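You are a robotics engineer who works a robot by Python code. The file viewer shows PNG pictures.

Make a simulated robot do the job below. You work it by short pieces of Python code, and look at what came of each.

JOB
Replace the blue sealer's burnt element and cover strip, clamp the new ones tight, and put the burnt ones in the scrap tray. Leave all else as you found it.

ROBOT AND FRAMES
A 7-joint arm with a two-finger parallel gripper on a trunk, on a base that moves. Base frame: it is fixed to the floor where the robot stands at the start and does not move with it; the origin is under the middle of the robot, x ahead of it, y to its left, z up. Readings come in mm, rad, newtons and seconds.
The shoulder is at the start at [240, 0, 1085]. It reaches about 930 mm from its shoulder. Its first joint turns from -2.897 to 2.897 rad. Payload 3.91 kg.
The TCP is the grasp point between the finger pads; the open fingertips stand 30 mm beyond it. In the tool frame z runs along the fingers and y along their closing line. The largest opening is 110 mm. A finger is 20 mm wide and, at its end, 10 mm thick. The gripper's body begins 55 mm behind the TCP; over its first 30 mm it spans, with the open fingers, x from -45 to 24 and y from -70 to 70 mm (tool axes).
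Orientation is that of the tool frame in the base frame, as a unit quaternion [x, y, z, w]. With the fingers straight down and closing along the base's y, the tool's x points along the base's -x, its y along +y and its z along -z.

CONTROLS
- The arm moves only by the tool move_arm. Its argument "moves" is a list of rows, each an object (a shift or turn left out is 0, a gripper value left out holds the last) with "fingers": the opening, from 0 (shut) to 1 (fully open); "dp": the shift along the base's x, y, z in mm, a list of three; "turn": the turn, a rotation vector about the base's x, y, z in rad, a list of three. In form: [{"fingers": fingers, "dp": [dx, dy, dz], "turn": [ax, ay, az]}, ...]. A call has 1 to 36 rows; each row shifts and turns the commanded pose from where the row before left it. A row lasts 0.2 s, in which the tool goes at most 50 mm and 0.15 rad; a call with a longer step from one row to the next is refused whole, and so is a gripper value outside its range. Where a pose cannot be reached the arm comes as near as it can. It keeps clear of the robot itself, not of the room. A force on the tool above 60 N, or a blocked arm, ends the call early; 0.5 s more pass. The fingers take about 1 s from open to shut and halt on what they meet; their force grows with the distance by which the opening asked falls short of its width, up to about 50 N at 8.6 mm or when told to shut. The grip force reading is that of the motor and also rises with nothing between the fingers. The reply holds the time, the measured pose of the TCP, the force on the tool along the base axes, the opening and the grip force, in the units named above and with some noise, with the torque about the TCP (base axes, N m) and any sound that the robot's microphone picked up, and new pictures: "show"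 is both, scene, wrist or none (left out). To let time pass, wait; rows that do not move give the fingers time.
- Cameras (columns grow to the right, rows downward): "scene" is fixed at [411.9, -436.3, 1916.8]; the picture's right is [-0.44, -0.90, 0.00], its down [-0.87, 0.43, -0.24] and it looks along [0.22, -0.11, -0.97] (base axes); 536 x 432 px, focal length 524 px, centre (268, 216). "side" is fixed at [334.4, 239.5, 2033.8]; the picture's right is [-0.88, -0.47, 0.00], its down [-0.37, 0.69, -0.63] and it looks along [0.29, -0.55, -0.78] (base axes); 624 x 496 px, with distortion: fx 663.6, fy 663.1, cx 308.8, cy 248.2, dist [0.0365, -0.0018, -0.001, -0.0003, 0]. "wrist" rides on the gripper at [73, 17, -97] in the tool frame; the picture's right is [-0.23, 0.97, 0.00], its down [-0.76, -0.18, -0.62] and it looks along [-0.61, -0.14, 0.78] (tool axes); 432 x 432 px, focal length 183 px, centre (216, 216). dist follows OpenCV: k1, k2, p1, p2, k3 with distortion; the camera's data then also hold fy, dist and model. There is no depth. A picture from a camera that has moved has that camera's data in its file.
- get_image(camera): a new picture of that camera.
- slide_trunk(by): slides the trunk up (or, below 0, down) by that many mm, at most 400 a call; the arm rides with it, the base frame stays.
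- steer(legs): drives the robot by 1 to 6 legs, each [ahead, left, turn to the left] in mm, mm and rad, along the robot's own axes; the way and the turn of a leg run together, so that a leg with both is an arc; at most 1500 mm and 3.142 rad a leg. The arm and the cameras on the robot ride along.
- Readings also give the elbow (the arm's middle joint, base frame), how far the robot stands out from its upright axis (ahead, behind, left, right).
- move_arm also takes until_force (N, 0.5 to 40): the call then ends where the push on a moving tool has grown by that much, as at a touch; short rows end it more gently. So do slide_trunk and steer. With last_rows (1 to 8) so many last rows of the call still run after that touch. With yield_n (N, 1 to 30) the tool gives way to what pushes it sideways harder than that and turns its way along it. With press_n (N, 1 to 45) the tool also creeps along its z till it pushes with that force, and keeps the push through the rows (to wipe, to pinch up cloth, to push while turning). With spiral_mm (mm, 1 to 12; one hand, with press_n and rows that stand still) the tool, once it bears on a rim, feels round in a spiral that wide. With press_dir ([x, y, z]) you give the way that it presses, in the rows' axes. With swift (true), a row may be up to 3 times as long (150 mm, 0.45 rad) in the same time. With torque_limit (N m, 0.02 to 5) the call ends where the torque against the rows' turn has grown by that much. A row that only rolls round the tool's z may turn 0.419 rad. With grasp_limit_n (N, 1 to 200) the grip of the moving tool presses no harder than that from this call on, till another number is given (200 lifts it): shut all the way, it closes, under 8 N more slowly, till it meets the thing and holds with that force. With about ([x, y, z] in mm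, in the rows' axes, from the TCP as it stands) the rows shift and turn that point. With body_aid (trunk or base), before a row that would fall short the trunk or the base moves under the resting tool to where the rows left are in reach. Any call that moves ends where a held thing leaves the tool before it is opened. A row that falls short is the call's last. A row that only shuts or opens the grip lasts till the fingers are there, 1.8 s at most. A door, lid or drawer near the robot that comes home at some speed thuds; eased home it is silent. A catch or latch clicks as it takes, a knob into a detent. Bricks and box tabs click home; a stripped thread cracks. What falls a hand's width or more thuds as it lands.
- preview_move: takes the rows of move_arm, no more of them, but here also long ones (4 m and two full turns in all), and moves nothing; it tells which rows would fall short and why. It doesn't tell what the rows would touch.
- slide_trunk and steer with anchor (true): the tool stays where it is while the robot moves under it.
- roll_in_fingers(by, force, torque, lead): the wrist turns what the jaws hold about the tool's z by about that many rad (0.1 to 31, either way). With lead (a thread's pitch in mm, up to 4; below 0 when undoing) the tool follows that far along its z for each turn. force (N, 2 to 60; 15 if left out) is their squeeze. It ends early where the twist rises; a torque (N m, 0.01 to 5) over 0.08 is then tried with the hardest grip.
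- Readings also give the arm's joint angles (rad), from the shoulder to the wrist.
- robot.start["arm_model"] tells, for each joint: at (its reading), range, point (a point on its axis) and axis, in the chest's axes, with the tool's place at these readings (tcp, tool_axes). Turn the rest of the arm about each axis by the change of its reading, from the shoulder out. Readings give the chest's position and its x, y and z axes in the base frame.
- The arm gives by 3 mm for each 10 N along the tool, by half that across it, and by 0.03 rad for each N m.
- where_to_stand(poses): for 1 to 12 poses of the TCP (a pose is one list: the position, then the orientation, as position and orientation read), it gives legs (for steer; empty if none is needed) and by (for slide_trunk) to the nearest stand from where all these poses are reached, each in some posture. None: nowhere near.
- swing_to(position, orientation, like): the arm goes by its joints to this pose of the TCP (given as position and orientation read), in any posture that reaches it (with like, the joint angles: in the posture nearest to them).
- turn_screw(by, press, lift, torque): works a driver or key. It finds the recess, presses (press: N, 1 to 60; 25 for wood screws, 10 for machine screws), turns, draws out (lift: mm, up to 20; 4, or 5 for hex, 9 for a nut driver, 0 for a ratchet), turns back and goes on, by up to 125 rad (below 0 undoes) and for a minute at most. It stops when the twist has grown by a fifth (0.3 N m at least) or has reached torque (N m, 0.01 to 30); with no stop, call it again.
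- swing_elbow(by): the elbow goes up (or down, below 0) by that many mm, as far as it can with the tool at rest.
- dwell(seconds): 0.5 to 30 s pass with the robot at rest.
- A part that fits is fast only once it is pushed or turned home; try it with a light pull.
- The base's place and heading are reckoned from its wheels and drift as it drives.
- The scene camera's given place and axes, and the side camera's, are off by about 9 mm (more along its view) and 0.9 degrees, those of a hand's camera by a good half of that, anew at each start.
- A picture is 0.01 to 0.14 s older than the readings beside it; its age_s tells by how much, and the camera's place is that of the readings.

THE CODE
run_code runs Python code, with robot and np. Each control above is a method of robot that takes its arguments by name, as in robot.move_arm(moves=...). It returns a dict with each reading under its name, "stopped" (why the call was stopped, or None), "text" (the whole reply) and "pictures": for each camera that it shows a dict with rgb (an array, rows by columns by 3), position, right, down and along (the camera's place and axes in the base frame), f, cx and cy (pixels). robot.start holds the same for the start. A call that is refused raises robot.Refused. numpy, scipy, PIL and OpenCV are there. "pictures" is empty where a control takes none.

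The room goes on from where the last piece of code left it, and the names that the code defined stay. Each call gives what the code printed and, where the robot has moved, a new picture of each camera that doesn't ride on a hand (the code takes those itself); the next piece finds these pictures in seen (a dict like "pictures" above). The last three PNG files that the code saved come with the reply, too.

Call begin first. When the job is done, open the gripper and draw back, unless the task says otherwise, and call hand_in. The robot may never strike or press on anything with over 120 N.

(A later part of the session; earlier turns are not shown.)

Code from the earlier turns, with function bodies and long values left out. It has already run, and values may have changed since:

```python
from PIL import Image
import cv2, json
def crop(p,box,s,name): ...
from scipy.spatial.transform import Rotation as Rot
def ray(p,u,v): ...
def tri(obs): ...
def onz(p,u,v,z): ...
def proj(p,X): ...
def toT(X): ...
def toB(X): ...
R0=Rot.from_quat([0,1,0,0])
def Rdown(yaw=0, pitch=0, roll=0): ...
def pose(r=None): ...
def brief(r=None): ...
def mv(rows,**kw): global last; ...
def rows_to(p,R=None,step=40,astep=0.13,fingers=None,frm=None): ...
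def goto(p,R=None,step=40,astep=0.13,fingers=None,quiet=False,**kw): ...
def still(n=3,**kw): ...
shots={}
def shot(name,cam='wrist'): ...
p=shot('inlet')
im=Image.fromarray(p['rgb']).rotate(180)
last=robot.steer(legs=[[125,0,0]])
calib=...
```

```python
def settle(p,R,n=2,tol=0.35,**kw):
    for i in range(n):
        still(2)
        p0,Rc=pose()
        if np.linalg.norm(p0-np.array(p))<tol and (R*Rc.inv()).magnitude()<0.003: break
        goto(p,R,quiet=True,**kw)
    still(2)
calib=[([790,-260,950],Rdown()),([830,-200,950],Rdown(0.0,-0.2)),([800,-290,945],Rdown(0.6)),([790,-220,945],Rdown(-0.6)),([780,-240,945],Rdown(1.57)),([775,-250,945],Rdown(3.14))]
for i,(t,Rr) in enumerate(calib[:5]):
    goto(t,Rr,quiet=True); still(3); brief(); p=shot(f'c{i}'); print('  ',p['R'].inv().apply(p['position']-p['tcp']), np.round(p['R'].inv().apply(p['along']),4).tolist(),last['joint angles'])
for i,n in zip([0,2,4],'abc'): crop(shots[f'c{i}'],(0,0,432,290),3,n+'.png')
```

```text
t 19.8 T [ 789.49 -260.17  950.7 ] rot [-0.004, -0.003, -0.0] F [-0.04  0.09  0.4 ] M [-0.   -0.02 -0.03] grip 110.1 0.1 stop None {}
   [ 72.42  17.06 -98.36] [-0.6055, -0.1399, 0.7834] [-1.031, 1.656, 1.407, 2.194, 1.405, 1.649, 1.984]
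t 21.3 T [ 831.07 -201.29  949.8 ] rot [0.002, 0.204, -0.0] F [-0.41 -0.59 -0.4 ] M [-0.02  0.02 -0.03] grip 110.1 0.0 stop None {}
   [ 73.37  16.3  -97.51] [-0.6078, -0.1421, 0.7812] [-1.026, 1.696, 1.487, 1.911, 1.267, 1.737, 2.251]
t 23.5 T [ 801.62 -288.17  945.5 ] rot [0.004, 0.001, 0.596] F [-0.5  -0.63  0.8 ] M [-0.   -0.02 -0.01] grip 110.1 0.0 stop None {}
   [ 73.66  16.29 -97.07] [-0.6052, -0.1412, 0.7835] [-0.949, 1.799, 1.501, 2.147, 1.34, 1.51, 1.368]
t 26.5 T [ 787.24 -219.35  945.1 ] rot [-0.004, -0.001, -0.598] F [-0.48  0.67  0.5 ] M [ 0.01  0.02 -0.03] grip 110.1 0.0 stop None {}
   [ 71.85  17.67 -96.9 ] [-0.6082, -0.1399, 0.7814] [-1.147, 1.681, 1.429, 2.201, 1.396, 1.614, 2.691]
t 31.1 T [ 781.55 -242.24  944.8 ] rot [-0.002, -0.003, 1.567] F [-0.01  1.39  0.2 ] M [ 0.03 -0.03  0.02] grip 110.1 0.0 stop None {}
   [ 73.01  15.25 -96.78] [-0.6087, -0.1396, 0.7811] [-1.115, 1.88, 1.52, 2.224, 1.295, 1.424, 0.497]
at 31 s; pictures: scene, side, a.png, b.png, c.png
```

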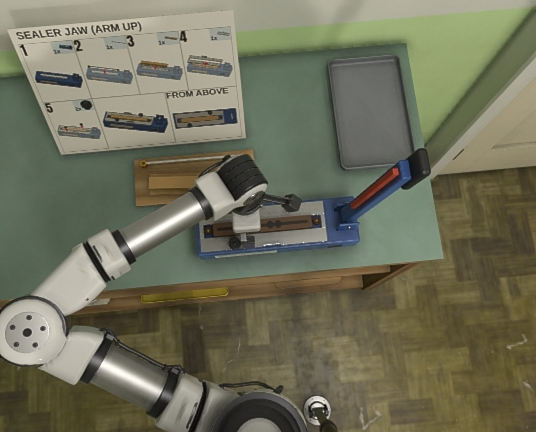

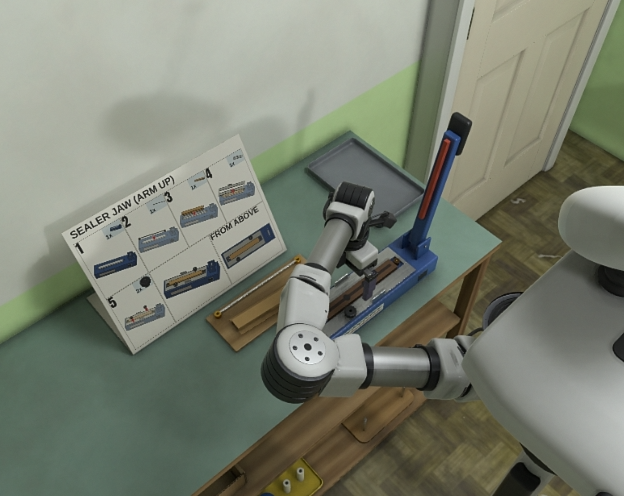

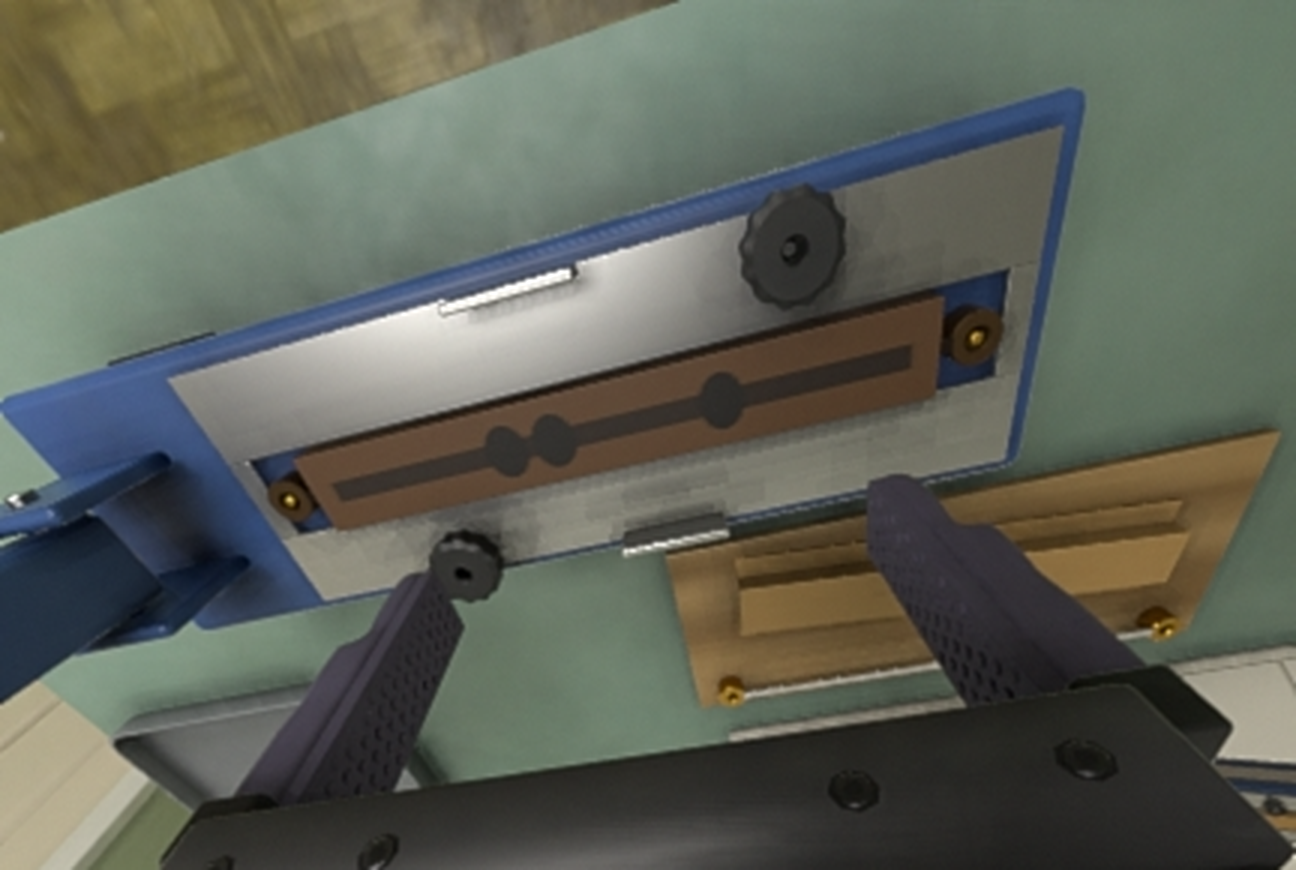

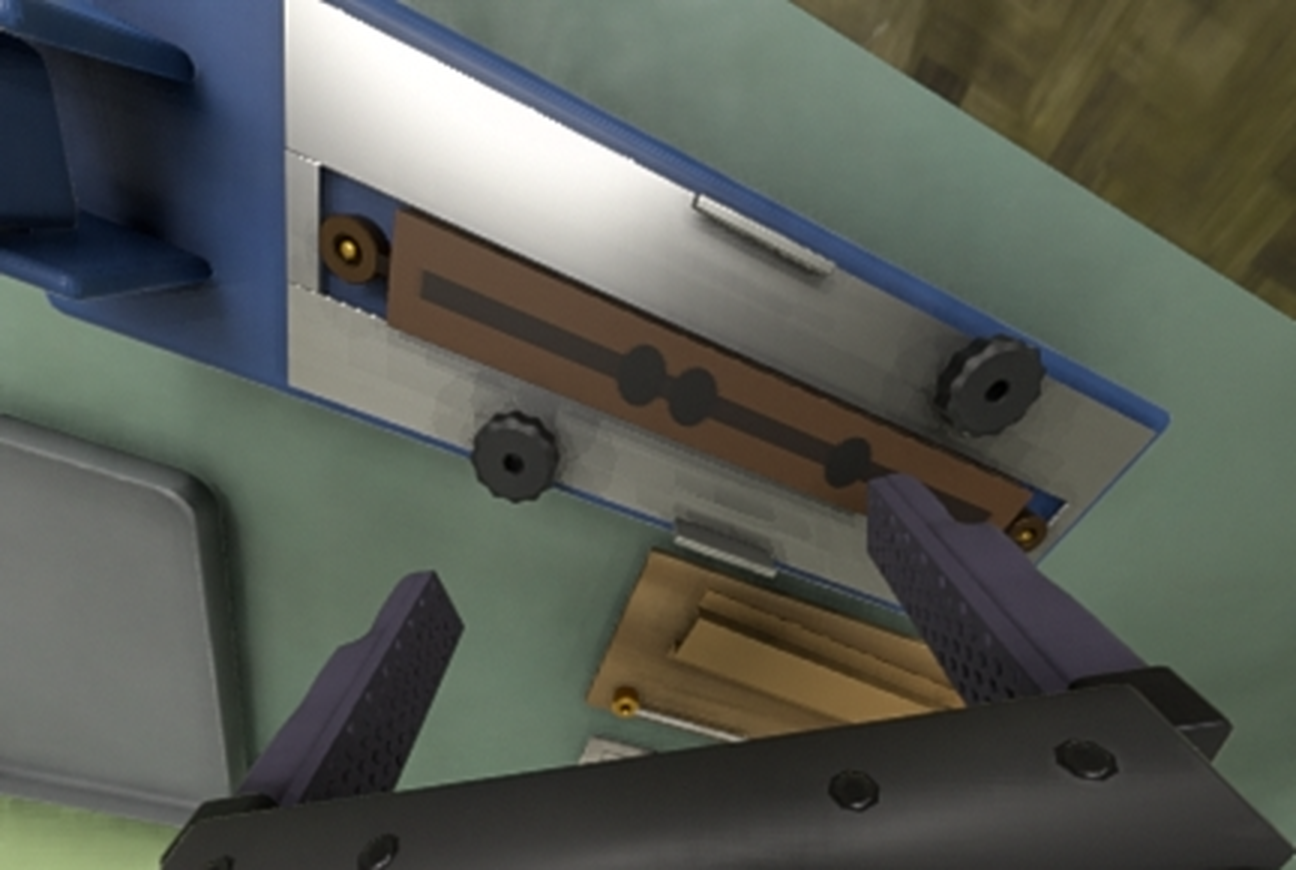

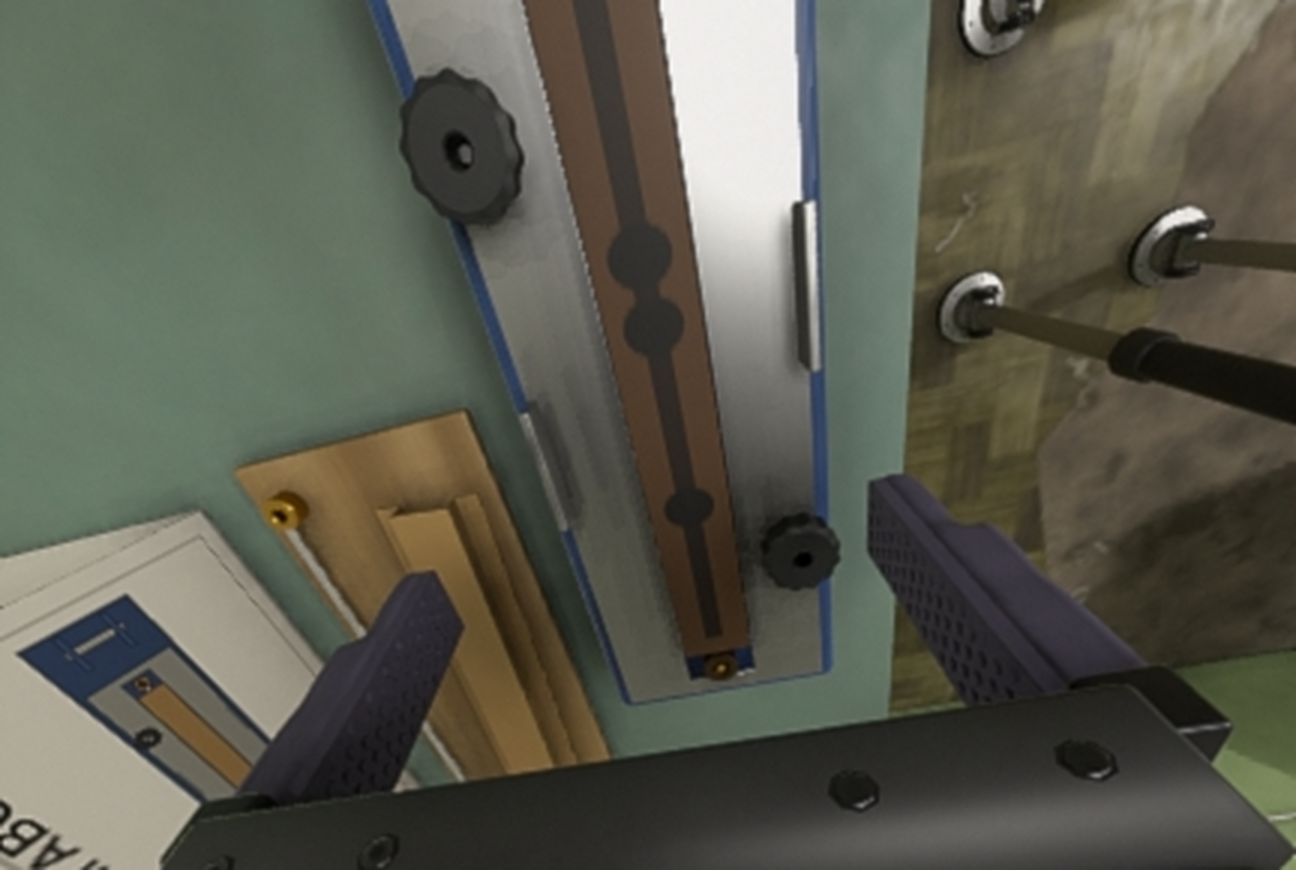

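```python
goto([775,-250,950],Rdown(2.4),quiet=True); goto([770,-250,950],Rdown(3.14),quiet=True); still(3); brief(); p=shot('c5'); print(last['joint angles'])
for i,n in zip([1,3,5],'abc'): crop(shots[f'c{i}'],(0,0,432,290),3,n+'.png')
```

```text
t 35.3 T [ 772.17 -250.35  949.8 ] rot [0.009, 0.005, 3.139] F [-0.41 -0.05 -0.7 ] M [-0.04  0.02 -0.01] grip 110.1 0.1 stop None {}
[-1.114, 1.878, 1.499, 2.25, 1.281, 1.433, -1.105]
at 35 s; pictures: scene, side, a.png, b.png, c.png
```

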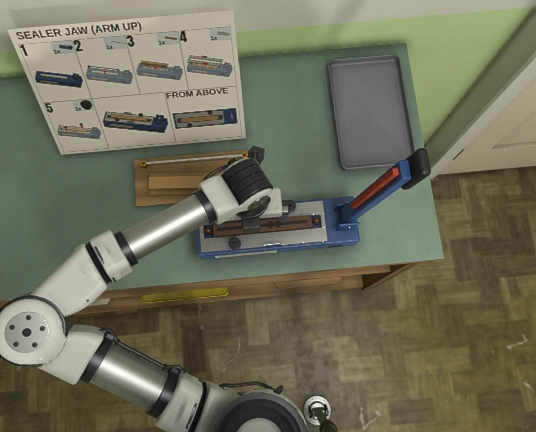

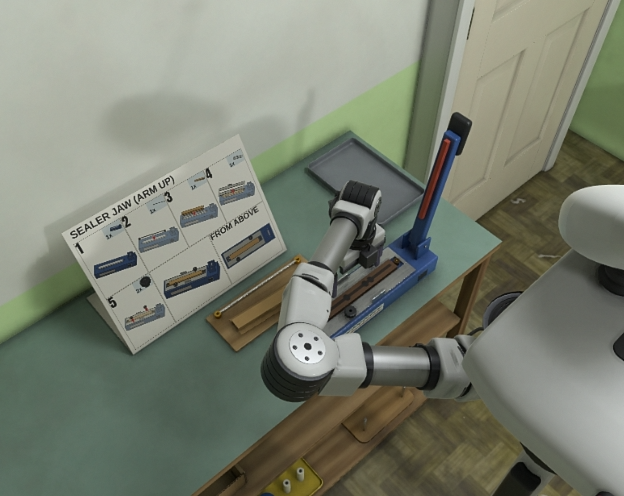

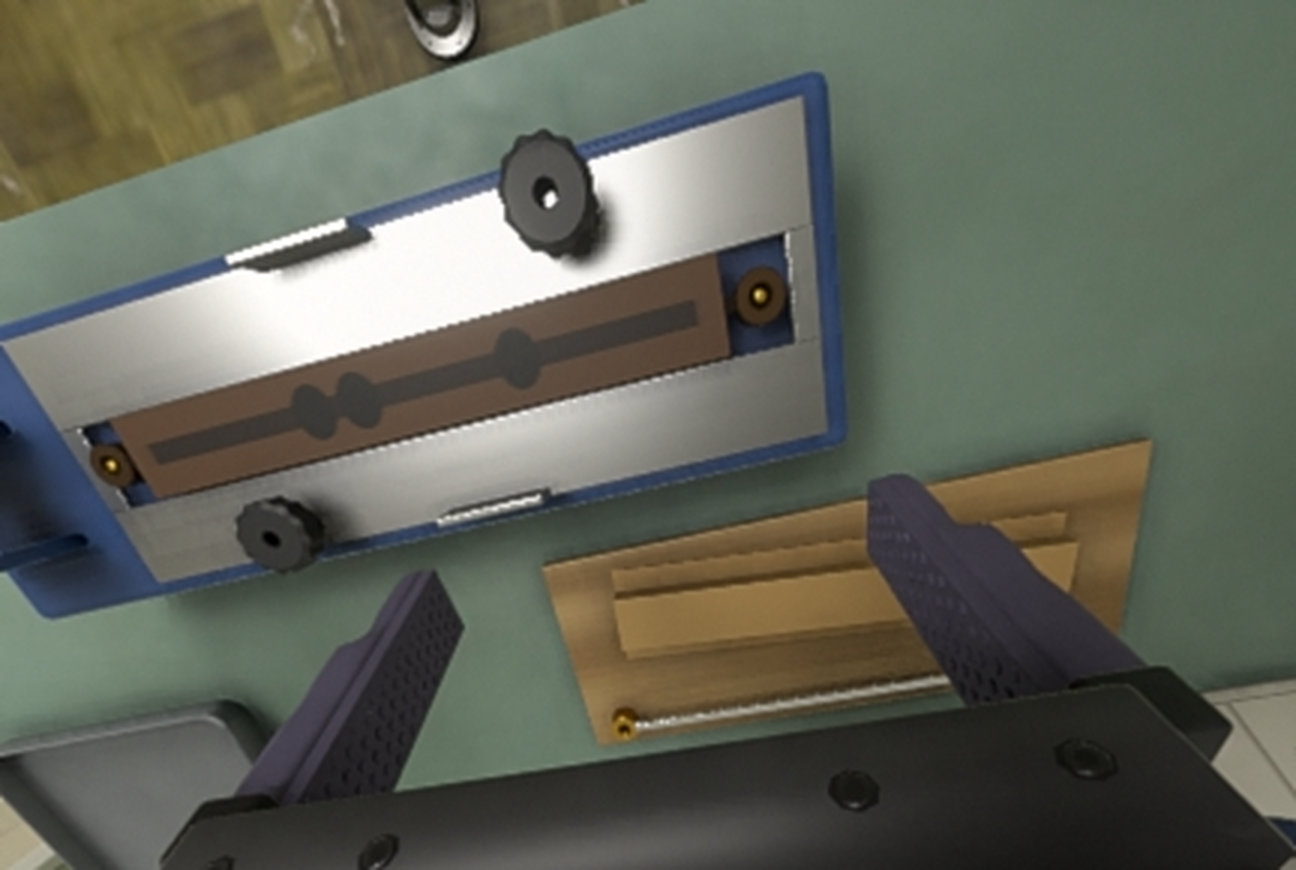

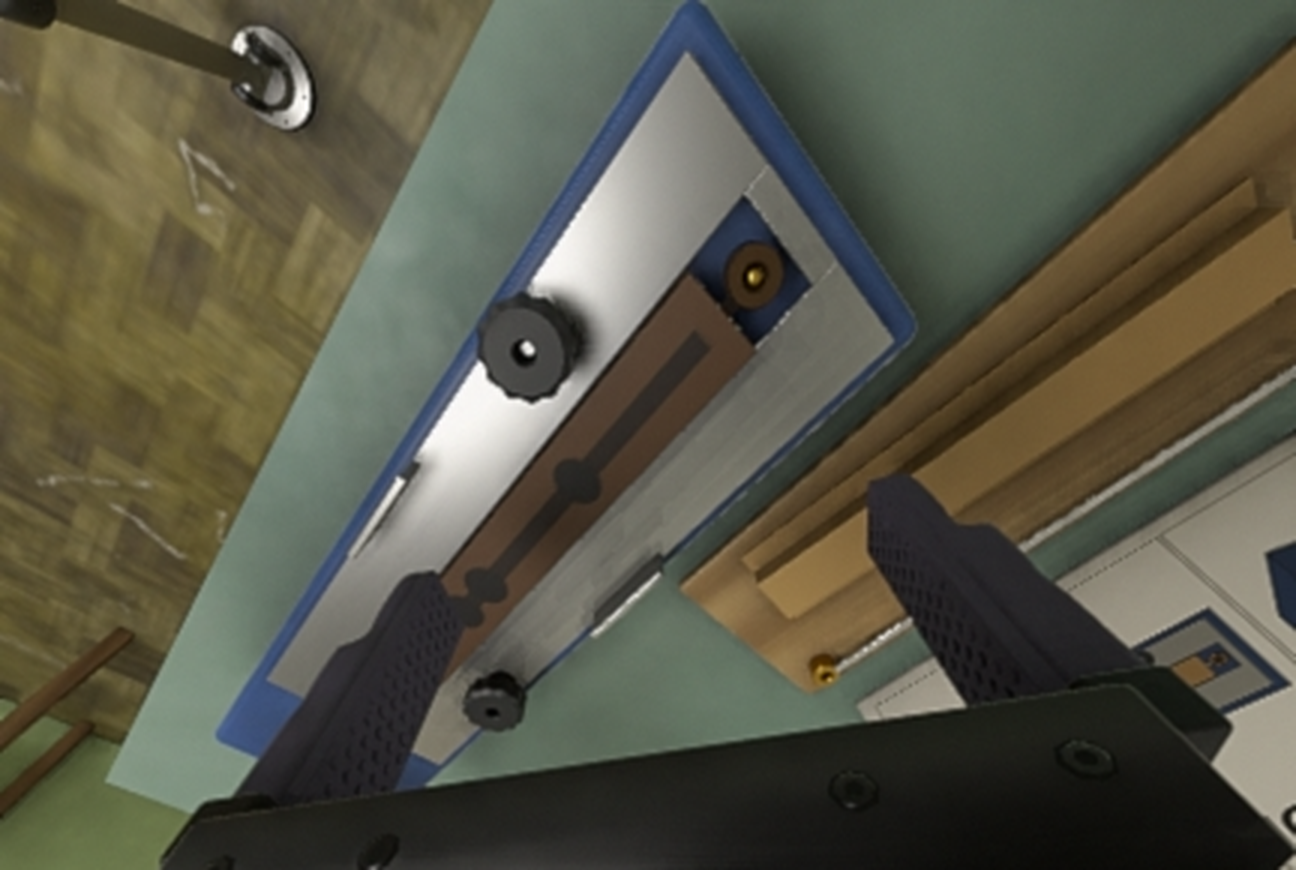

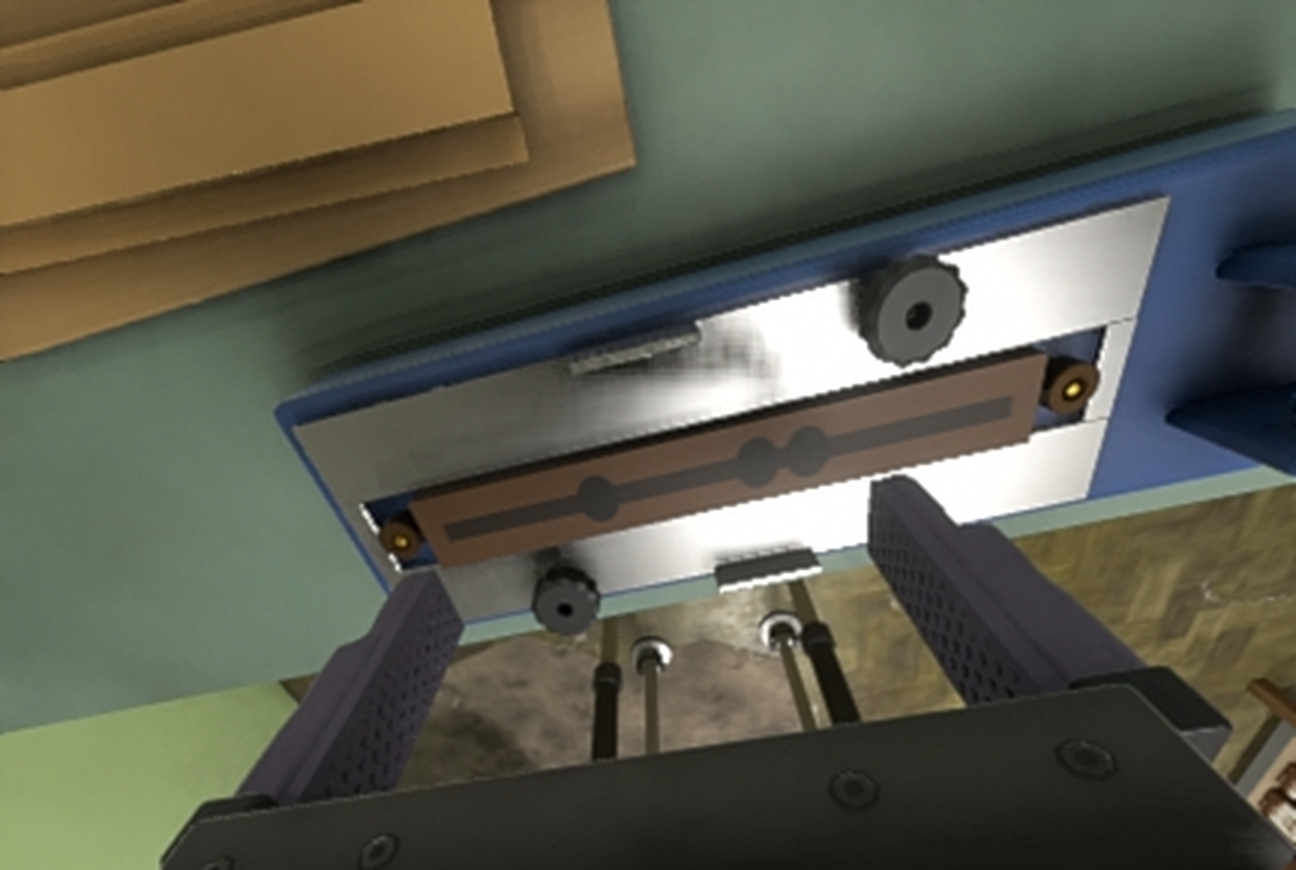

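```python
from scipy.optimize import least_squares
OBS={
'c0':dict(pinL=(976,338),pinR=(289,500),nutA=(794,248),nutB=(463,572),plFL=(1064,126),plBL=(1008,459),plFR=(167,379),plBR=(324,601),s1=(721,400),s2=(553,439),s3=(508,451),cvFL=(944,295),cvBL=(935,399),cvFR=(296,456),cvBR=(336,529),tFL=(573,272),tFR=(441,309),tBL=(729,535),tBR=(624,552),bFL=(1279,430),newR=(731,693),newL=(1162,629)),
'c1':dict(pinL=(761,295),pinR=(111,466),nutA=(545,192),nutB=(271,539),plFL=(803,96),plBL=(828,433),plBR=(160,582),s1=(518,358),s2=(358,400),s3=(316,411),cvFL=(716,253),cvBL=(731,356),cvFR=(109,419),cvBR=(158,498),tFL=(346,223),tFR=(227,262),tBL=(543,498),tBR=(439,521),bFL=(1152,439),bFR=(543,567),newR=(624,727)),
'c2':dict(pinL=(1025,536),pinR=(348,249),nutA=(996,390),nutB=(513,462),plFL=(1157,430),plBR=(288,385),s1=(849,462),s2=(692,396),s3=(642,375),cvFL=(1033,493),cvFR=(397,209),cvBR=(387,324),tFL=(829,273),tFR=(697,203),tBL=(775,572),tBR=(676,538),bFR=(652,548),newR=(625,707)),
'c3':dict(pinL=(754,275),nutA=(526,348),nutB=(492,712),plFL=(688,51),plBL=(895,340),plFR=(267,681),plBR=(437,765),s1=(577,480),s2=(485,585),cvFL=(692,275),cvBL=(755,349),tFL=(403,480),tFR=(352,557),tBL=(660,575),tBR=(593,635),bFR=(680,586),newR=(825,674)),
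'c4':dict(pinL=(721,667),nutA=(802,559),nutB=(458,150),plFL=(823,669),plBL=(629,702),s1=(689,507),s2=(653,326),s3=(639,257),cvFL=(749,646),cvBL=(686,657),tFL=(816,369),tFR=(810,202),tBL=(563,531),tBR=(524,414),bFR=(466,410),newR=(282,515)),
'c5':dict(pinL=(401,542),pinR=(1073,390),nutA=(564,609),nutB=(918,315),plBL=(293,427),plBR=(1169,197),plFR=(1087,497),s1=(598,498),s2=(758,462),s3=(807,451),cvBL=(410,493),cvFL=(447,567),cvBR=(1046,353),cvFR=(1028,440),tFL=(720,588),tFR=(821,568),tBL=(571,369),tBR=(697,336),bFR=(636,165))}
def camR(p): return Rot.from_matrix(np.array([p['right'],p['down'],p['along']]).T)
# nominal mount, averaged
names=[f'c{i}' for i in range(6)]
Rm=Rot.concatenate([shots[n]['R'].inv()*camR(shots[n]) for n in names]).mean()
tm=np.array([73,17,-97.])
print(np.round(Rm.as_matrix().T,4).tolist(), np.mean([shots[n]['R'].inv().apply(shots[n]['position']-shots[n]['tcp']) for n in names],0))
def corr(p,c,mode='cam'):
    if mode=='cam':
        Rt=camR(p)*Rm.inv(); t=p['position']-Rt.apply(tm)
    else: Rt=p['R']; t=p['tcp']
    M=(Rt*Rot.from_rotvec(c[3:6])*Rm).as_matrix()
    q=dict(p); q.update(position=t+Rt.apply(tm+c[:3]),right=M[:,0],down=M[:,1],along=M[:,2],f=p['f']*(1+(c[6] if len(c)>6 else 0)),tcp2=t,R2=Rt); return q
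def BA(OBS,mode,ff=False):
    keys=[k for k in sorted({k for o in OBS.values() for k in o}) if sum(k in o for o in OBS.values())>1]
    X0=[tri([(shots[n],o[k][0]/3,o[k][1]/3) for n,o in OBS.items() if k in o])[0] for k in keys]
    def res(x):
        c=x[:7].copy(); c[6]*=ff; X=x[7:].reshape(-1,3); out=[]
        for n,o in OBS.items():
            q=corr(shots[n],c,mode)
            for k,uv in o.items():
                if k in keys: out+=list(proj(q,X[keys.index(k)])-np.array(uv)/3)
        return np.r_[out,x[:3]/10,x[3:6]/0.02,x[6]/0.05]
    s=least_squares(res,np.r_[np.zeros(7),np.ravel(X0)],loss='soft_l1',f_scale=0.5,x_scale='jac')
    print(mode,'rms',np.sqrt(np.mean(s.fun[:-7]**2)),'c',s.x[:3],np.round(s.x[3:7],4).tolist())
    return s.x[:7],dict(zip(keys,s.x[7:].reshape(-1,3)))
c1,X1=BA(OBS,'cam'); c2,X2=BA(OBS,'tcp'); c3,X3=BA(OBS,'cam',True)
for k in X1: print(k,X1[k],X2[k],X3[k])
```

```text
[[-0.2268, 0.9739, -0.0006], [-0.7615, -0.1777, -0.6233], [-0.6072, -0.1409, 0.782]] [ 72.89  16.54 -97.46]
cam rms 0.5119963740522785 c [-2.98  0.02 -2.86] [0.0004, -0.004, 0.0062, -0.0]
tcp rms 0.4507516197729386 c [-4.37 -3.53 10.29] [-0.0021, 0.0036, -0.0328, 0.0]
cam rms 0.5116847568463532 c [-2.75  0.08 -3.14] [0.0005, -0.0042, 0.0063, 0.0019]
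bFL [855.49   2.2  809.01] [848.58  11.41 787.69] [855.56   2.13 809.01]
bFR [ 852.65 -266.31  809.56] [ 852.92 -263.48  795.21] [ 852.63 -266.29  809.69]
cvBL [ 784.7  -168.68  871.39] [ 781.31 -169.59  858.15] [ 784.7  -168.67  871.4 ]
cvBR [ 781.86 -371.72  873.43] [ 786.39 -371.39  858.89] [ 781.85 -371.76  873.41]
cvFL [ 758.06 -168.64  872.15] [ 754.77 -170.48  859.06] [ 758.06 -168.62  872.17]
cvFR [ 755.8  -371.62  872.65] [ 760.34 -372.3   858.18] [ 755.76 -371.67  872.61]
newR [ 944.78 -247.71  822.14] [ 943.12 -241.64  808.46] [ 944.66 -247.72  822.28]
nutA [ 736.4  -209.68  882.06] [ 734.96 -212.22  869.88] [ 736.37 -209.66  882.09]
nutB [ 803.19 -330.73  883.97] [ 805.88 -329.45  870.34] [ 803.2  -330.79  883.93]
pinL [ 770.98 -157.7   870.21] [ 767.19 -159.3   857.55] [ 770.99 -157.67  870.21]
pinR [ 768.53 -382.69  871.89] [ 773.51 -383.05  857.16] [ 768.51 -382.74  871.85]
plBL [ 814.31 -140.21  863.55] [ 809.7  -139.94  850.38] [ 814.32 -140.2   863.58]
plBR [ 810.95 -400.15  865.77] [ 816.5  -398.99  851.06] [ 810.97 -400.19  865.74]
plFL [ 728.66 -139.62  863.19] [ 724.45 -143.02  851.13] [ 728.63 -139.56  863.12]
plFR [ 726.21 -399.6   865.46] [ 731.9  -401.67  851.31] [ 726.21 -399.57  865.5 ]
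s1 [ 770.2  -232.39  872.62] [ 769.34 -233.26  859.86] [ 770.2  -232.39  872.65]
s2 [ 769.68 -286.7   872.96] [ 770.85 -286.96  860.  ] [ 769.67 -286.71  872.98]
s3 [ 769.65 -302.35  872.73] [ 771.45 -302.51  859.24] [ 769.65 -302.38  872.73]
tBL [ 811.73 -237.21  879.1 ] [ 810.68 -236.34  866.39] [ 811.74 -237.22  879.12]
tBR [ 811.24 -274.37  878.15] [ 811.6  -273.11  865.19] [ 811.25 -274.38  878.17]
tFL [ 728.89 -266.67  878.38] [ 729.52 -268.66  865.65] [ 728.87 -266.68  878.41]
tFR [ 728.74 -303.53  879.11] [ 730.72 -305.23  866.08] [ 728.7  -303.56  879.1 ]
at 35 s; pictures: none, as the robot has not moved
```

```python
def toolcam(c):
    M=(Rot.from_rotvec(c[3:6])*Rm).as_matrix()
    return dict(position=tm+c[:3],right=M[:,0],down=M[:,1],along=M[:,2],f=183.4,cx=216,cy=216)
for c in (np.zeros(7),c1,c2):
    print([ (proj(toolcam(c),X)*3).round(0).tolist() for X in ([10,55,30],[-10,55,30],[10,-55,30],[-10,-55,30])])
def BA2(OBS,mode,sp=0.7,sr=0.003,fing=False):
    keys=[k for k in sorted({k for o in OBS.values() for k in o}) if sum(k in o for o in OBS.values())>1]
    X0=[tri([(shots[n],o[k][0]/3,o[k][1]/3) for n,o in OBS.items() if k in o])[0] for k in keys]
    N=len(OBS)
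    def res(x):
        c=x[:6]; E=x[6:6+6*N].reshape(N,6); X=x[6+6*N:].reshape(-1,3); out=[]
        for e,(n,o) in zip(E,OBS.items()):
            q=corr(shots[n],c,mode); Re=Rot.from_rotvec(e[3:])
            q['position']=q['tcp2']+e[:3]+Re.apply(q['position']-q['tcp2'])
            for k in ('right','down','along'): q[k]=Re.apply(q[k])
            for k,uv in o.items():
                if k in keys: out+=list((proj(q,X[keys.index(k)])-np.array(uv)/3)/0.3)
        return np.r_[out,E[:,:3].ravel()/sp,E[:,3:].ravel()/sr,c[:3]/4,c[3:6]/0.007]
    s=least_squares(res,np.r_[np.zeros(6+6*N),np.ravel(X0)],x_scale='jac')
    print(mode,'rms px',0.3*np.sqrt(np.mean(s.fun[:-6-6*N]**2)),'cost',s.cost,'c',s.x[:3],np.round(s.x[3:6],4).tolist())
    E=s.x[6:6+6*N].reshape(N,6).copy(); E[:,3:]*=1000; print(E)
    return s.x[:6],dict(zip(keys,s.x[6+6*N:].reshape(-1,3)))
c1,X1=BA2(OBS,'cam'); c2,X2=BA2(OBS,'tcp')
for k in X1: print(k,X1[k],X2[k])
for n in names:
    q=corr(shots[n],np.zeros(6)); print(n,q['tcp2']-q['tcp'],(q['R2']*q['R'].inv()).as_rotvec()*1000)
crop(shots['c5'],(100,140,340,240),5,'a.png')
```

```text
[[861.0, 490.0], [861.0, 561.0], [440.0, 579.0], [471.0, 637.0]]
[[859.0, 470.0], [859.0, 543.0], [439.0, 564.0], [471.0, 622.0]]
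[[882.0, 496.0], [876.0, 573.0], [421.0, 580.0], [454.0, 643.0]]
cam rms px 0.34234629742631906 cost 150.724465794318 c [-4.2  -0.75 -1.21] [-0.0008, 0.0034, -0.0013]
[[ 0.24 -0.53 -0.28 -2.25 -0.65  2.32]
 [ 0.14 -0.09 -0.45  0.93 -0.44 -1.37]
 [ 0.04  0.19  0.03  0.9  -1.26 -1.8 ]
 [-0.11  0.26  0.6   0.04  2.78  2.27]
 [-0.52 -0.04 -0.08  1.4   1.74 -0.49]
 [ 0.21  0.21  0.18 -1.03 -2.63 -0.91]]
tcp rms px 0.34279149153344773 cost 154.5667058532004 c [-4.04 -1.47  1.04] [-0.0007, 0.0031, -0.007]
[[ 0.16 -0.02  0.39 -1.37  0.5   3.83]
 [-0.2  -0.4  -0.29 -0.81 -1.   -0.93]
 [-0.73 -0.57 -0.53 -0.78 -0.26 -1.33]
 [ 0.96  0.47  0.14  1.09  0.59  2.53]
 [ 0.14  0.17 -0.6   2.3   1.92  0.06]
 [-0.33  0.35  0.89 -0.47 -2.26 -2.7 ]]
bFL [855.37   6.99 800.98] [853.57   7.52 798.36]
bFR [ 853.45 -265.82  805.  ] [ 853.22 -265.42  802.26]
cvBL [ 784.57 -168.6   867.64] [ 783.69 -168.58  864.85]
cvBR [ 782.8  -371.89  871.  ] [ 783.12 -371.97  868.13]
cvFL [ 757.44 -168.98  869.56] [ 756.55 -169.13  866.75]
cvFR [ 756.65 -371.76  870.46] [ 756.95 -372.    867.58]
newR [ 944.9  -246.52  818.18] [ 944.62 -245.59  815.52]
nutA [ 736.26 -210.4   880.44] [ 735.6  -210.69  877.64]
nutB [ 803.71 -330.51  881.68] [ 803.78 -330.46  878.87]
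pinL [ 770.41 -157.79  867.61] [ 769.46 -157.85  864.81]
pinR [ 769.55 -382.98  869.48] [ 769.92 -383.15  866.59]
plBL [ 813.92 -139.55  860.48] [ 812.89 -139.35  857.73]
plBR [ 812.27 -400.71  862.76] [ 812.78 -400.64  859.9 ]
plFL [ 727.68 -139.89  860.4 ] [ 726.6  -140.17  857.54]
plFR [ 727.67 -400.01  863.79] [ 728.14 -400.42  860.9 ]
s1 [ 770.15 -232.63  870.61] [ 769.64 -232.73  867.83]
s2 [ 769.97 -286.79  871.01] [ 769.77 -286.9   868.21]
s3 [ 770.06 -302.41  870.73] [ 769.95 -302.53  867.91]
tBL [ 811.71 -237.    876.79] [ 811.23 -236.85  874.07]
tBR [ 811.4  -274.1   875.95] [ 811.15 -273.96  873.2 ]
tFL [ 729.12 -267.01  876.8 ] [ 728.79 -267.36  873.99]
tFR [ 729.07 -303.81  877.37] [ 728.95 -304.17  874.55]
c0 [0.37 0.19 1.18] [0.28 2.42 1.34]
c1 [-0.17 -0.85  0.64] [-1.53 -0.77  0.35]
c2 [-0.34 -1.12 -0.11] [-1.87  1.85  0.36]
c3 [ 1.49 -0.06 -0.03] [ 0.31 -1.7   0.09]
c4 [ 1.58  0.17 -0.11] [1.81 1.43 0.39]
c5 [-0.06  0.55  1.25] [ 0.85  1.18 -2.2 ]
at 35 s; pictures: a.png
```

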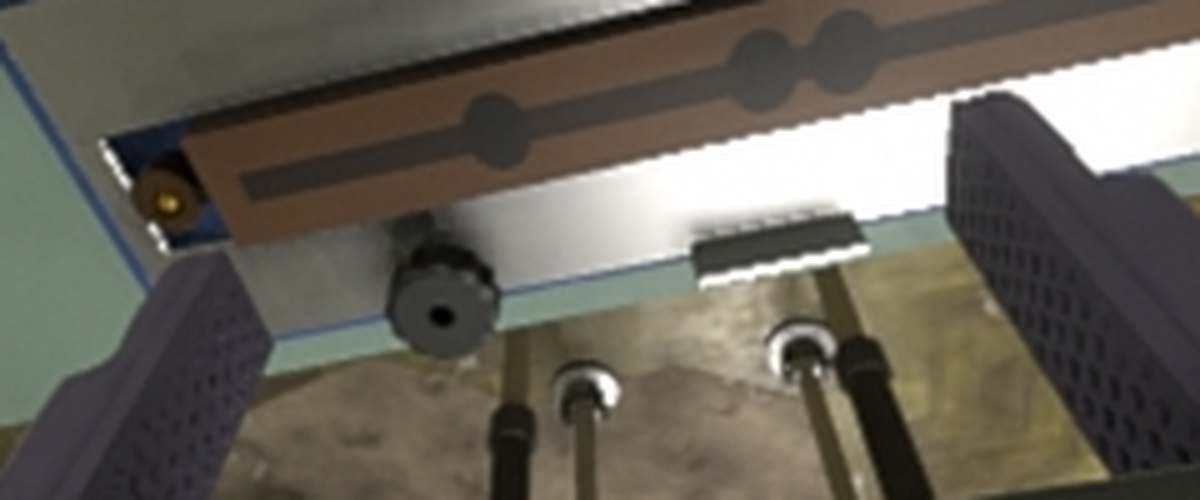

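```python
goto([770,-250,960],Rdown(2.0),quiet=True); goto([770,-240,960],Rdown(0),quiet=True,fingers=0); mv([{'fingers':0}]); still(2); brief()
p=shot('closed'); crop(p,(160,140,280,260),8,'a.png')
def touch(xy,z0,zmin,R=None,f=2.0,step=1.5,up=True):
    R=R or Rdown()
    goto([xy[0],xy[1],z0],R,quiet=True); still(2)
    n=int(min(36,np.ceil((z0-zmin)/step)))
    r=mv([{'dp':[0,0,-(z0-zmin)/n]}]*n,until_force=f); brief()
    r2=still(3); brief()
    pz=pose()[0]
    if up: goto([xy[0],xy[1],z0],R,quiet=True)
    return pz
z=touch([736,-210],925,900)
```

```text
t 41.9 T [ 770.68 -239.75  961.7 ] rot [0.0, -0.002, -0.0] F [-0.82 -0.65  0.4 ] M [-0.02 -0.02 -0.02] grip 0.0 35.6 stop None {}
t 46.0 T [ 735.97 -210.67  910.  ] rot [0.0, -0.002, -0.0] F [-0.28  0.43  0.6 ] M [0.03 0.01 0.  ] grip 0.0 35.7 stop stopped in row 11: the force on the tool changed by as much as was asked; the commanded pose now lies on the row's line, as far along as the tool got {}
t 46.7 T [ 734.88 -209.81  910.2 ] rot [0.0, -0.002, -0.0] F [-0.04 -0.45  0.3 ] M [0.03 0.01 0.02] grip 0.0 35.3 stop None {}
at 47 s; pictures: scene, side, a.png
```

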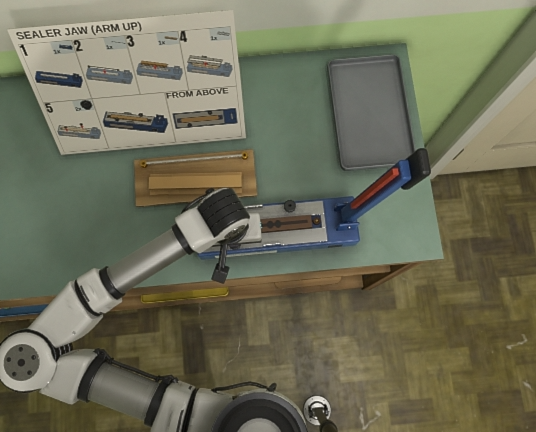

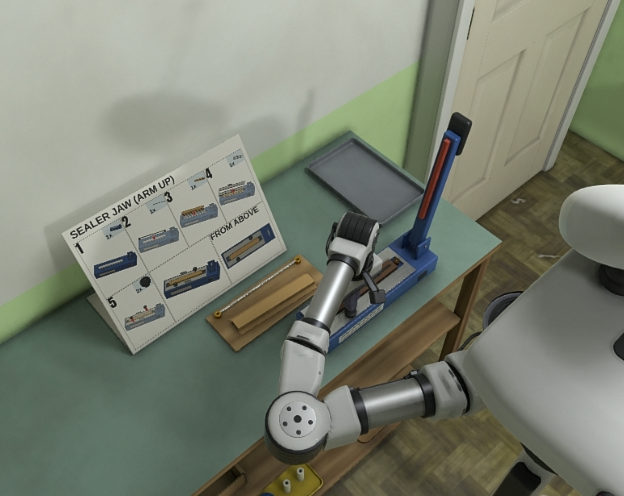

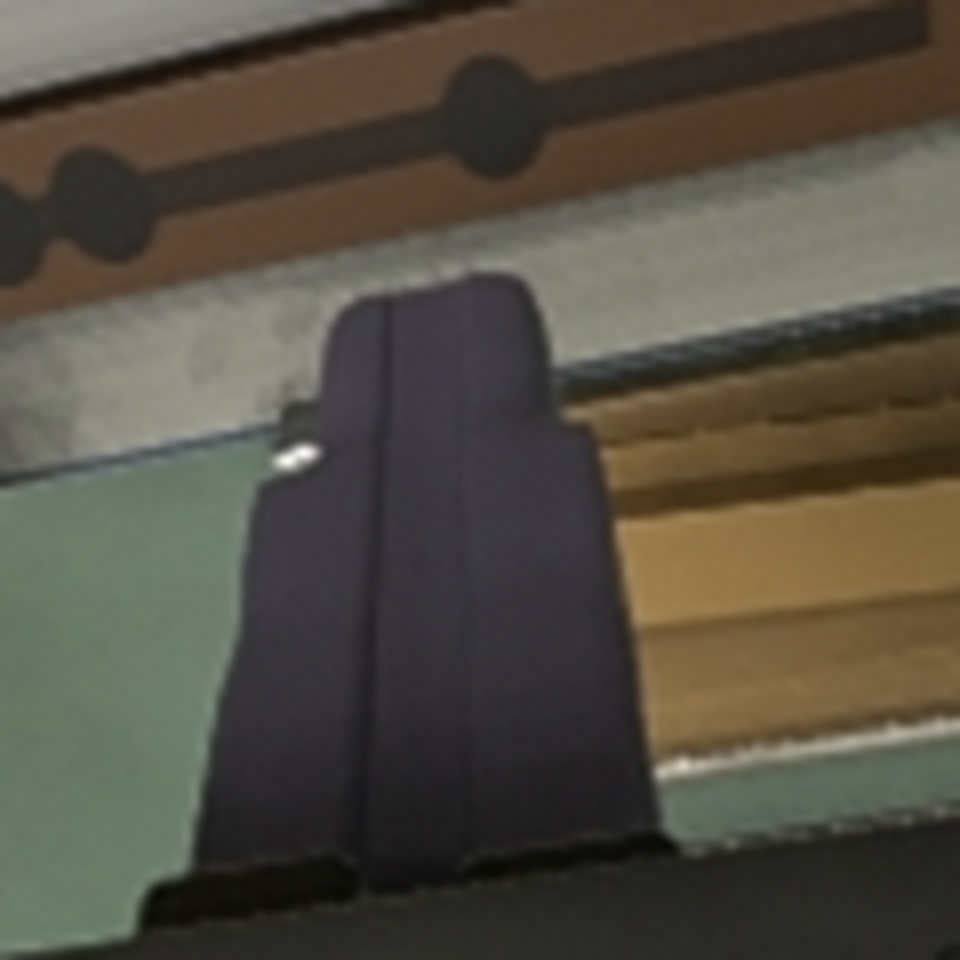

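```python
def campose(name='tmp'):
    q=corr(shot(name),np.zeros(6)); return q['tcp2'],q['R2']
for i in range(5):
    still(2); a,b=campose(); print(pose()[0],a,(b*R0.inv()).as_rotvec()*1000,last['joint angles'])
mv([{'dp':[0,0,-6]}]*2); 
for i in range(7):
    mv([{'dp':[0,0,-0.8]}]+[{'dp':[0,0,0]}]*4); a,b=campose(); print(pose()[0],a,toT(last['contact_force']), [ (k,v) for k,v in last.items() if 'mean' in k])
    if last['contact_force'][2]>5: break
print(last['text'])
mv([{'dp':[0,0,10]}]*2); brief()
```

```text
[ 735.25 -209.66  926.1 ] [ 735.99 -210.35  927.37] [-0.34 -2.31  1.91] [-1.253, 1.588, 1.426, 2.374, 1.456, 1.66, 2.032]
[ 735.25 -209.66  926.  ] [ 735.99 -210.34  927.37] [-0.26 -2.3   1.94] [-1.253, 1.588, 1.426, 2.374, 1.456, 1.66, 2.032]
[ 735.16 -209.7   926.  ] [ 735.99 -210.34  927.37] [-0.26 -2.3   1.94] [-1.253, 1.588, 1.426, 2.374, 1.456, 1.66, 2.032]
[ 735.25 -209.66  926.  ] [ 735.99 -210.34  927.37] [-0.26 -2.3   1.94] [-1.253, 1.588, 1.426, 2.374, 1.456, 1.66, 2.032]
[ 735.16 -209.7   926.  ] [ 735.99 -210.34  927.37] [-0.29 -2.32  1.91] [-1.253, 1.588, 1.426, 2.374, 1.456, 1.66, 2.032]
[ 736.58 -210.85  914.3 ] [ 736.52 -211.77  914.55] [0.15 0.17 0.4 ] [('mean force', [-0.05, 0.01, -0.12])]
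[ 735.97 -210.67  911.3 ] [ 735.96 -212.2   912.74] [-0.87  0.3   0.1 ] [('mean force', [-0.21, 0.21, 0.01])]
[ 736.35 -209.98  909.8 ] [ 737.66 -209.9   912.28] [-0.61  0.19  0.  ] [('mean force', [0.29, 0.43, 0.86])]
[ 736.25 -210.02  909.8 ] [ 737.69 -209.98  912.21] [0.41 0.59 1.7 ] [('mean force', [0.37, 0.2, 2.43])]
[ 736.31 -209.89  909.8 ] [ 736.49 -210.7   911.72] [ 0.71 -2.08  5.4 ] [('mean force', [-0.45, -1.88, 5.35])]
time: 56.1
position: [607.8, -465.6, 909.8]
orientation: [0.187, 0.982, 0.0, 0.001]
contact_force: [-0.1, -2.2, 5.4]
mean force: [-0.45, -1.88, 5.35]
ft_torque: [0.01, 0.08, 0.02]
grip_width: 0.0
grasp_force: 35.6
joint angles: [-1.257, 1.571, 1.468, 2.379, 1.496, 1.641, 2.035]
elbow: [539.8, -111.0, 1087.4]
joints allow a turn about the tool's z of: [0.873, -5.061]
trunk travel left (down, up): [-598.0, 84.0]
robot x, y, heading: [64.3, -287.1, -0.355]
stands out: [620.0, 340.0, 396.0, 340.0]
chest position: [195.9, -336.9, 1083.1]
chest axes: [[0.937, -0.3494, 0.0003], [0.3494, 0.937, 0.0002], [-0.0004, 0.0, 1.0]]
t 57.1 T [ 735.55 -210.4   929.  ] rot [0.0, -0.002, -0.0] F [0.15 0.17 0.5 ] M [-0.02 -0.02  0.  ] grip 0.0 35.8 stop None {}
at 57 s; pictures: scene, side
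```

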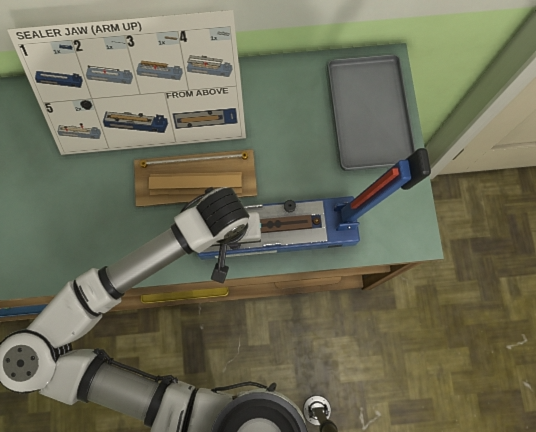

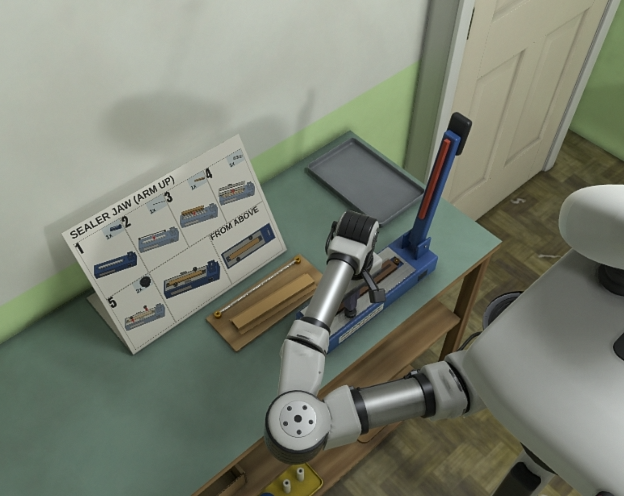

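```python
CAL=c1.copy(); LM=X1
class Cmd: pass
C=Cmd(); 
def resync():
    a,b=campose(); p0,Rc=pose(); C.p=(a+p0)/2; C.R=Rot.concatenate([b,Rc]).mean(); C.n=1
resync()
def mv(rows,**kw):
    global last
    last=robot.move_arm(moves=rows,**kw)
    if last['stopped'] or any(k in kw for k in ('press_n','yield_n','about')): resync()
    else:
        for row in rows:
            C.p=C.p+toT(row.get('dp',[0,0,0])); C.R=Rot.from_rotvec(toT(row.get('turn',[0,0,0])))*C.R
    return last
def refine():
    a,b=campose(); p0,Rc=pose(); C.n=min(C.n+1,8)
    m=(a+p0)/2; Rm_=Rot.concatenate([b,Rc]).mean()
    C.p=C.p+(m-C.p)/C.n; C.R=Rot.from_rotvec((Rm_*C.R.inv()).as_rotvec()/C.n)*C.R
def goto(p,R=None,step=40,astep=0.13,fingers=None,quiet=False,free=True,**kw):
    rows=rows_to(p,R,step,astep,fingers,frm=(C.p,C.R))
    for i in range(0,len(rows),36):
        r=mv(rows[i:i+36],**kw)
        if r['stopped']: break
    if not r['stopped']:
        still(2)
        if free: refine()
    if not quiet or r['stopped']: brief(); print('   cmd',C.p,np.round((C.R*R0.inv()).as_rotvec(),3).tolist())
    return r
def rel(d,n=None,**kw):
    d=np.array(d,float); n=n or int(max(1,np.ceil(np.linalg.norm(d)/20)))
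    return mv([{'dp':toB(d/n).tolist()}]*n,**kw)
def grip(w,**kw):
    mv([{'fingers':max(0,min(1,w/110))}],**kw); still(2)
def mf():
    still(4); return toT(last['mean force'])
def cshot(name):
    p=shot(name); p['cp']=C.p.copy(); p['cR']=C.R; return corr(p,CAL)
def mark(p,pts,box,s,name,cols=None):
    im=Image.fromarray(p['rgb']).crop(box); im=np.array(im.resize((int(im.width*s),int(im.height*s)),Image.LANCZOS))
    for i,X in enumerate(pts):
        u=(proj(p,X)-np.array(box[:2]))*s
        if np.all(np.abs(u)<1e4): cv2.drawMarker(im,(int(round(u[0])),int(round(u[1]))),cols[i] if cols else (255,0,0),cv2.MARKER_CROSS,9,1)
    Image.fromarray(im).save(name)
grip(44)
for dz in (935,925,918): goto([736.3,-210.3,dz],Rdown())
goto([736.3,-210.3,902.8],Rdown(),step=3,until_force=3)
q=cshot('nA'); 
mark(q,[LM['nutA'],q['tcp2']+q['R2'].apply([0,0,22.3])],(140,110,300,240),6,'a.png',[(255,0,0),(0,255,0)])
```

```text
t 59.4 T [ 737.46 -210.08  933.4 ] rot [0.003, 0.007, 0.004] F [0.26 0.96 0.  ] M [ 0.01 -0.01  0.  ] grip 44.3 0.1 stop None {}
   cmd [ 737.34 -210.44  934.36] [0.001, 0.003, 0.002]
t 60.6 T [ 738.23 -211.49  925.7 ] rot [0.0, 0.0, -0.0] F [-0.02  0.32 -0.2 ] M [ 0.   -0.03  0.  ] grip 44.3 0.0 stop None {}
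   cmd [ 736.99 -210.68  925.39] [-0.0, 0.0, 0.0]
t 61.7 T [ 736.74 -209.61  918.9 ] rot [0.0, 0.0, -0.0] F [-0.89  0.08 -0.3 ] M [-0.02  0.01 -0.02] grip 44.3 0.1 stop None {}
   cmd [ 736.51 -210.23  918.39] [-0.0, -0.0, 0.0]
t 63.8 T [ 732.71 -210.02  902.1 ] rot [0.0, 0.0, -0.0] F [ 0.48  0.41 -0.3 ] M [0.01 0.   0.  ] grip 44.3 0.1 stop None {}
   cmd [ 735.67 -210.31  902.64] [-0.0, 0.0, 0.0]
at 64 s; pictures: scene, side, a.png
```

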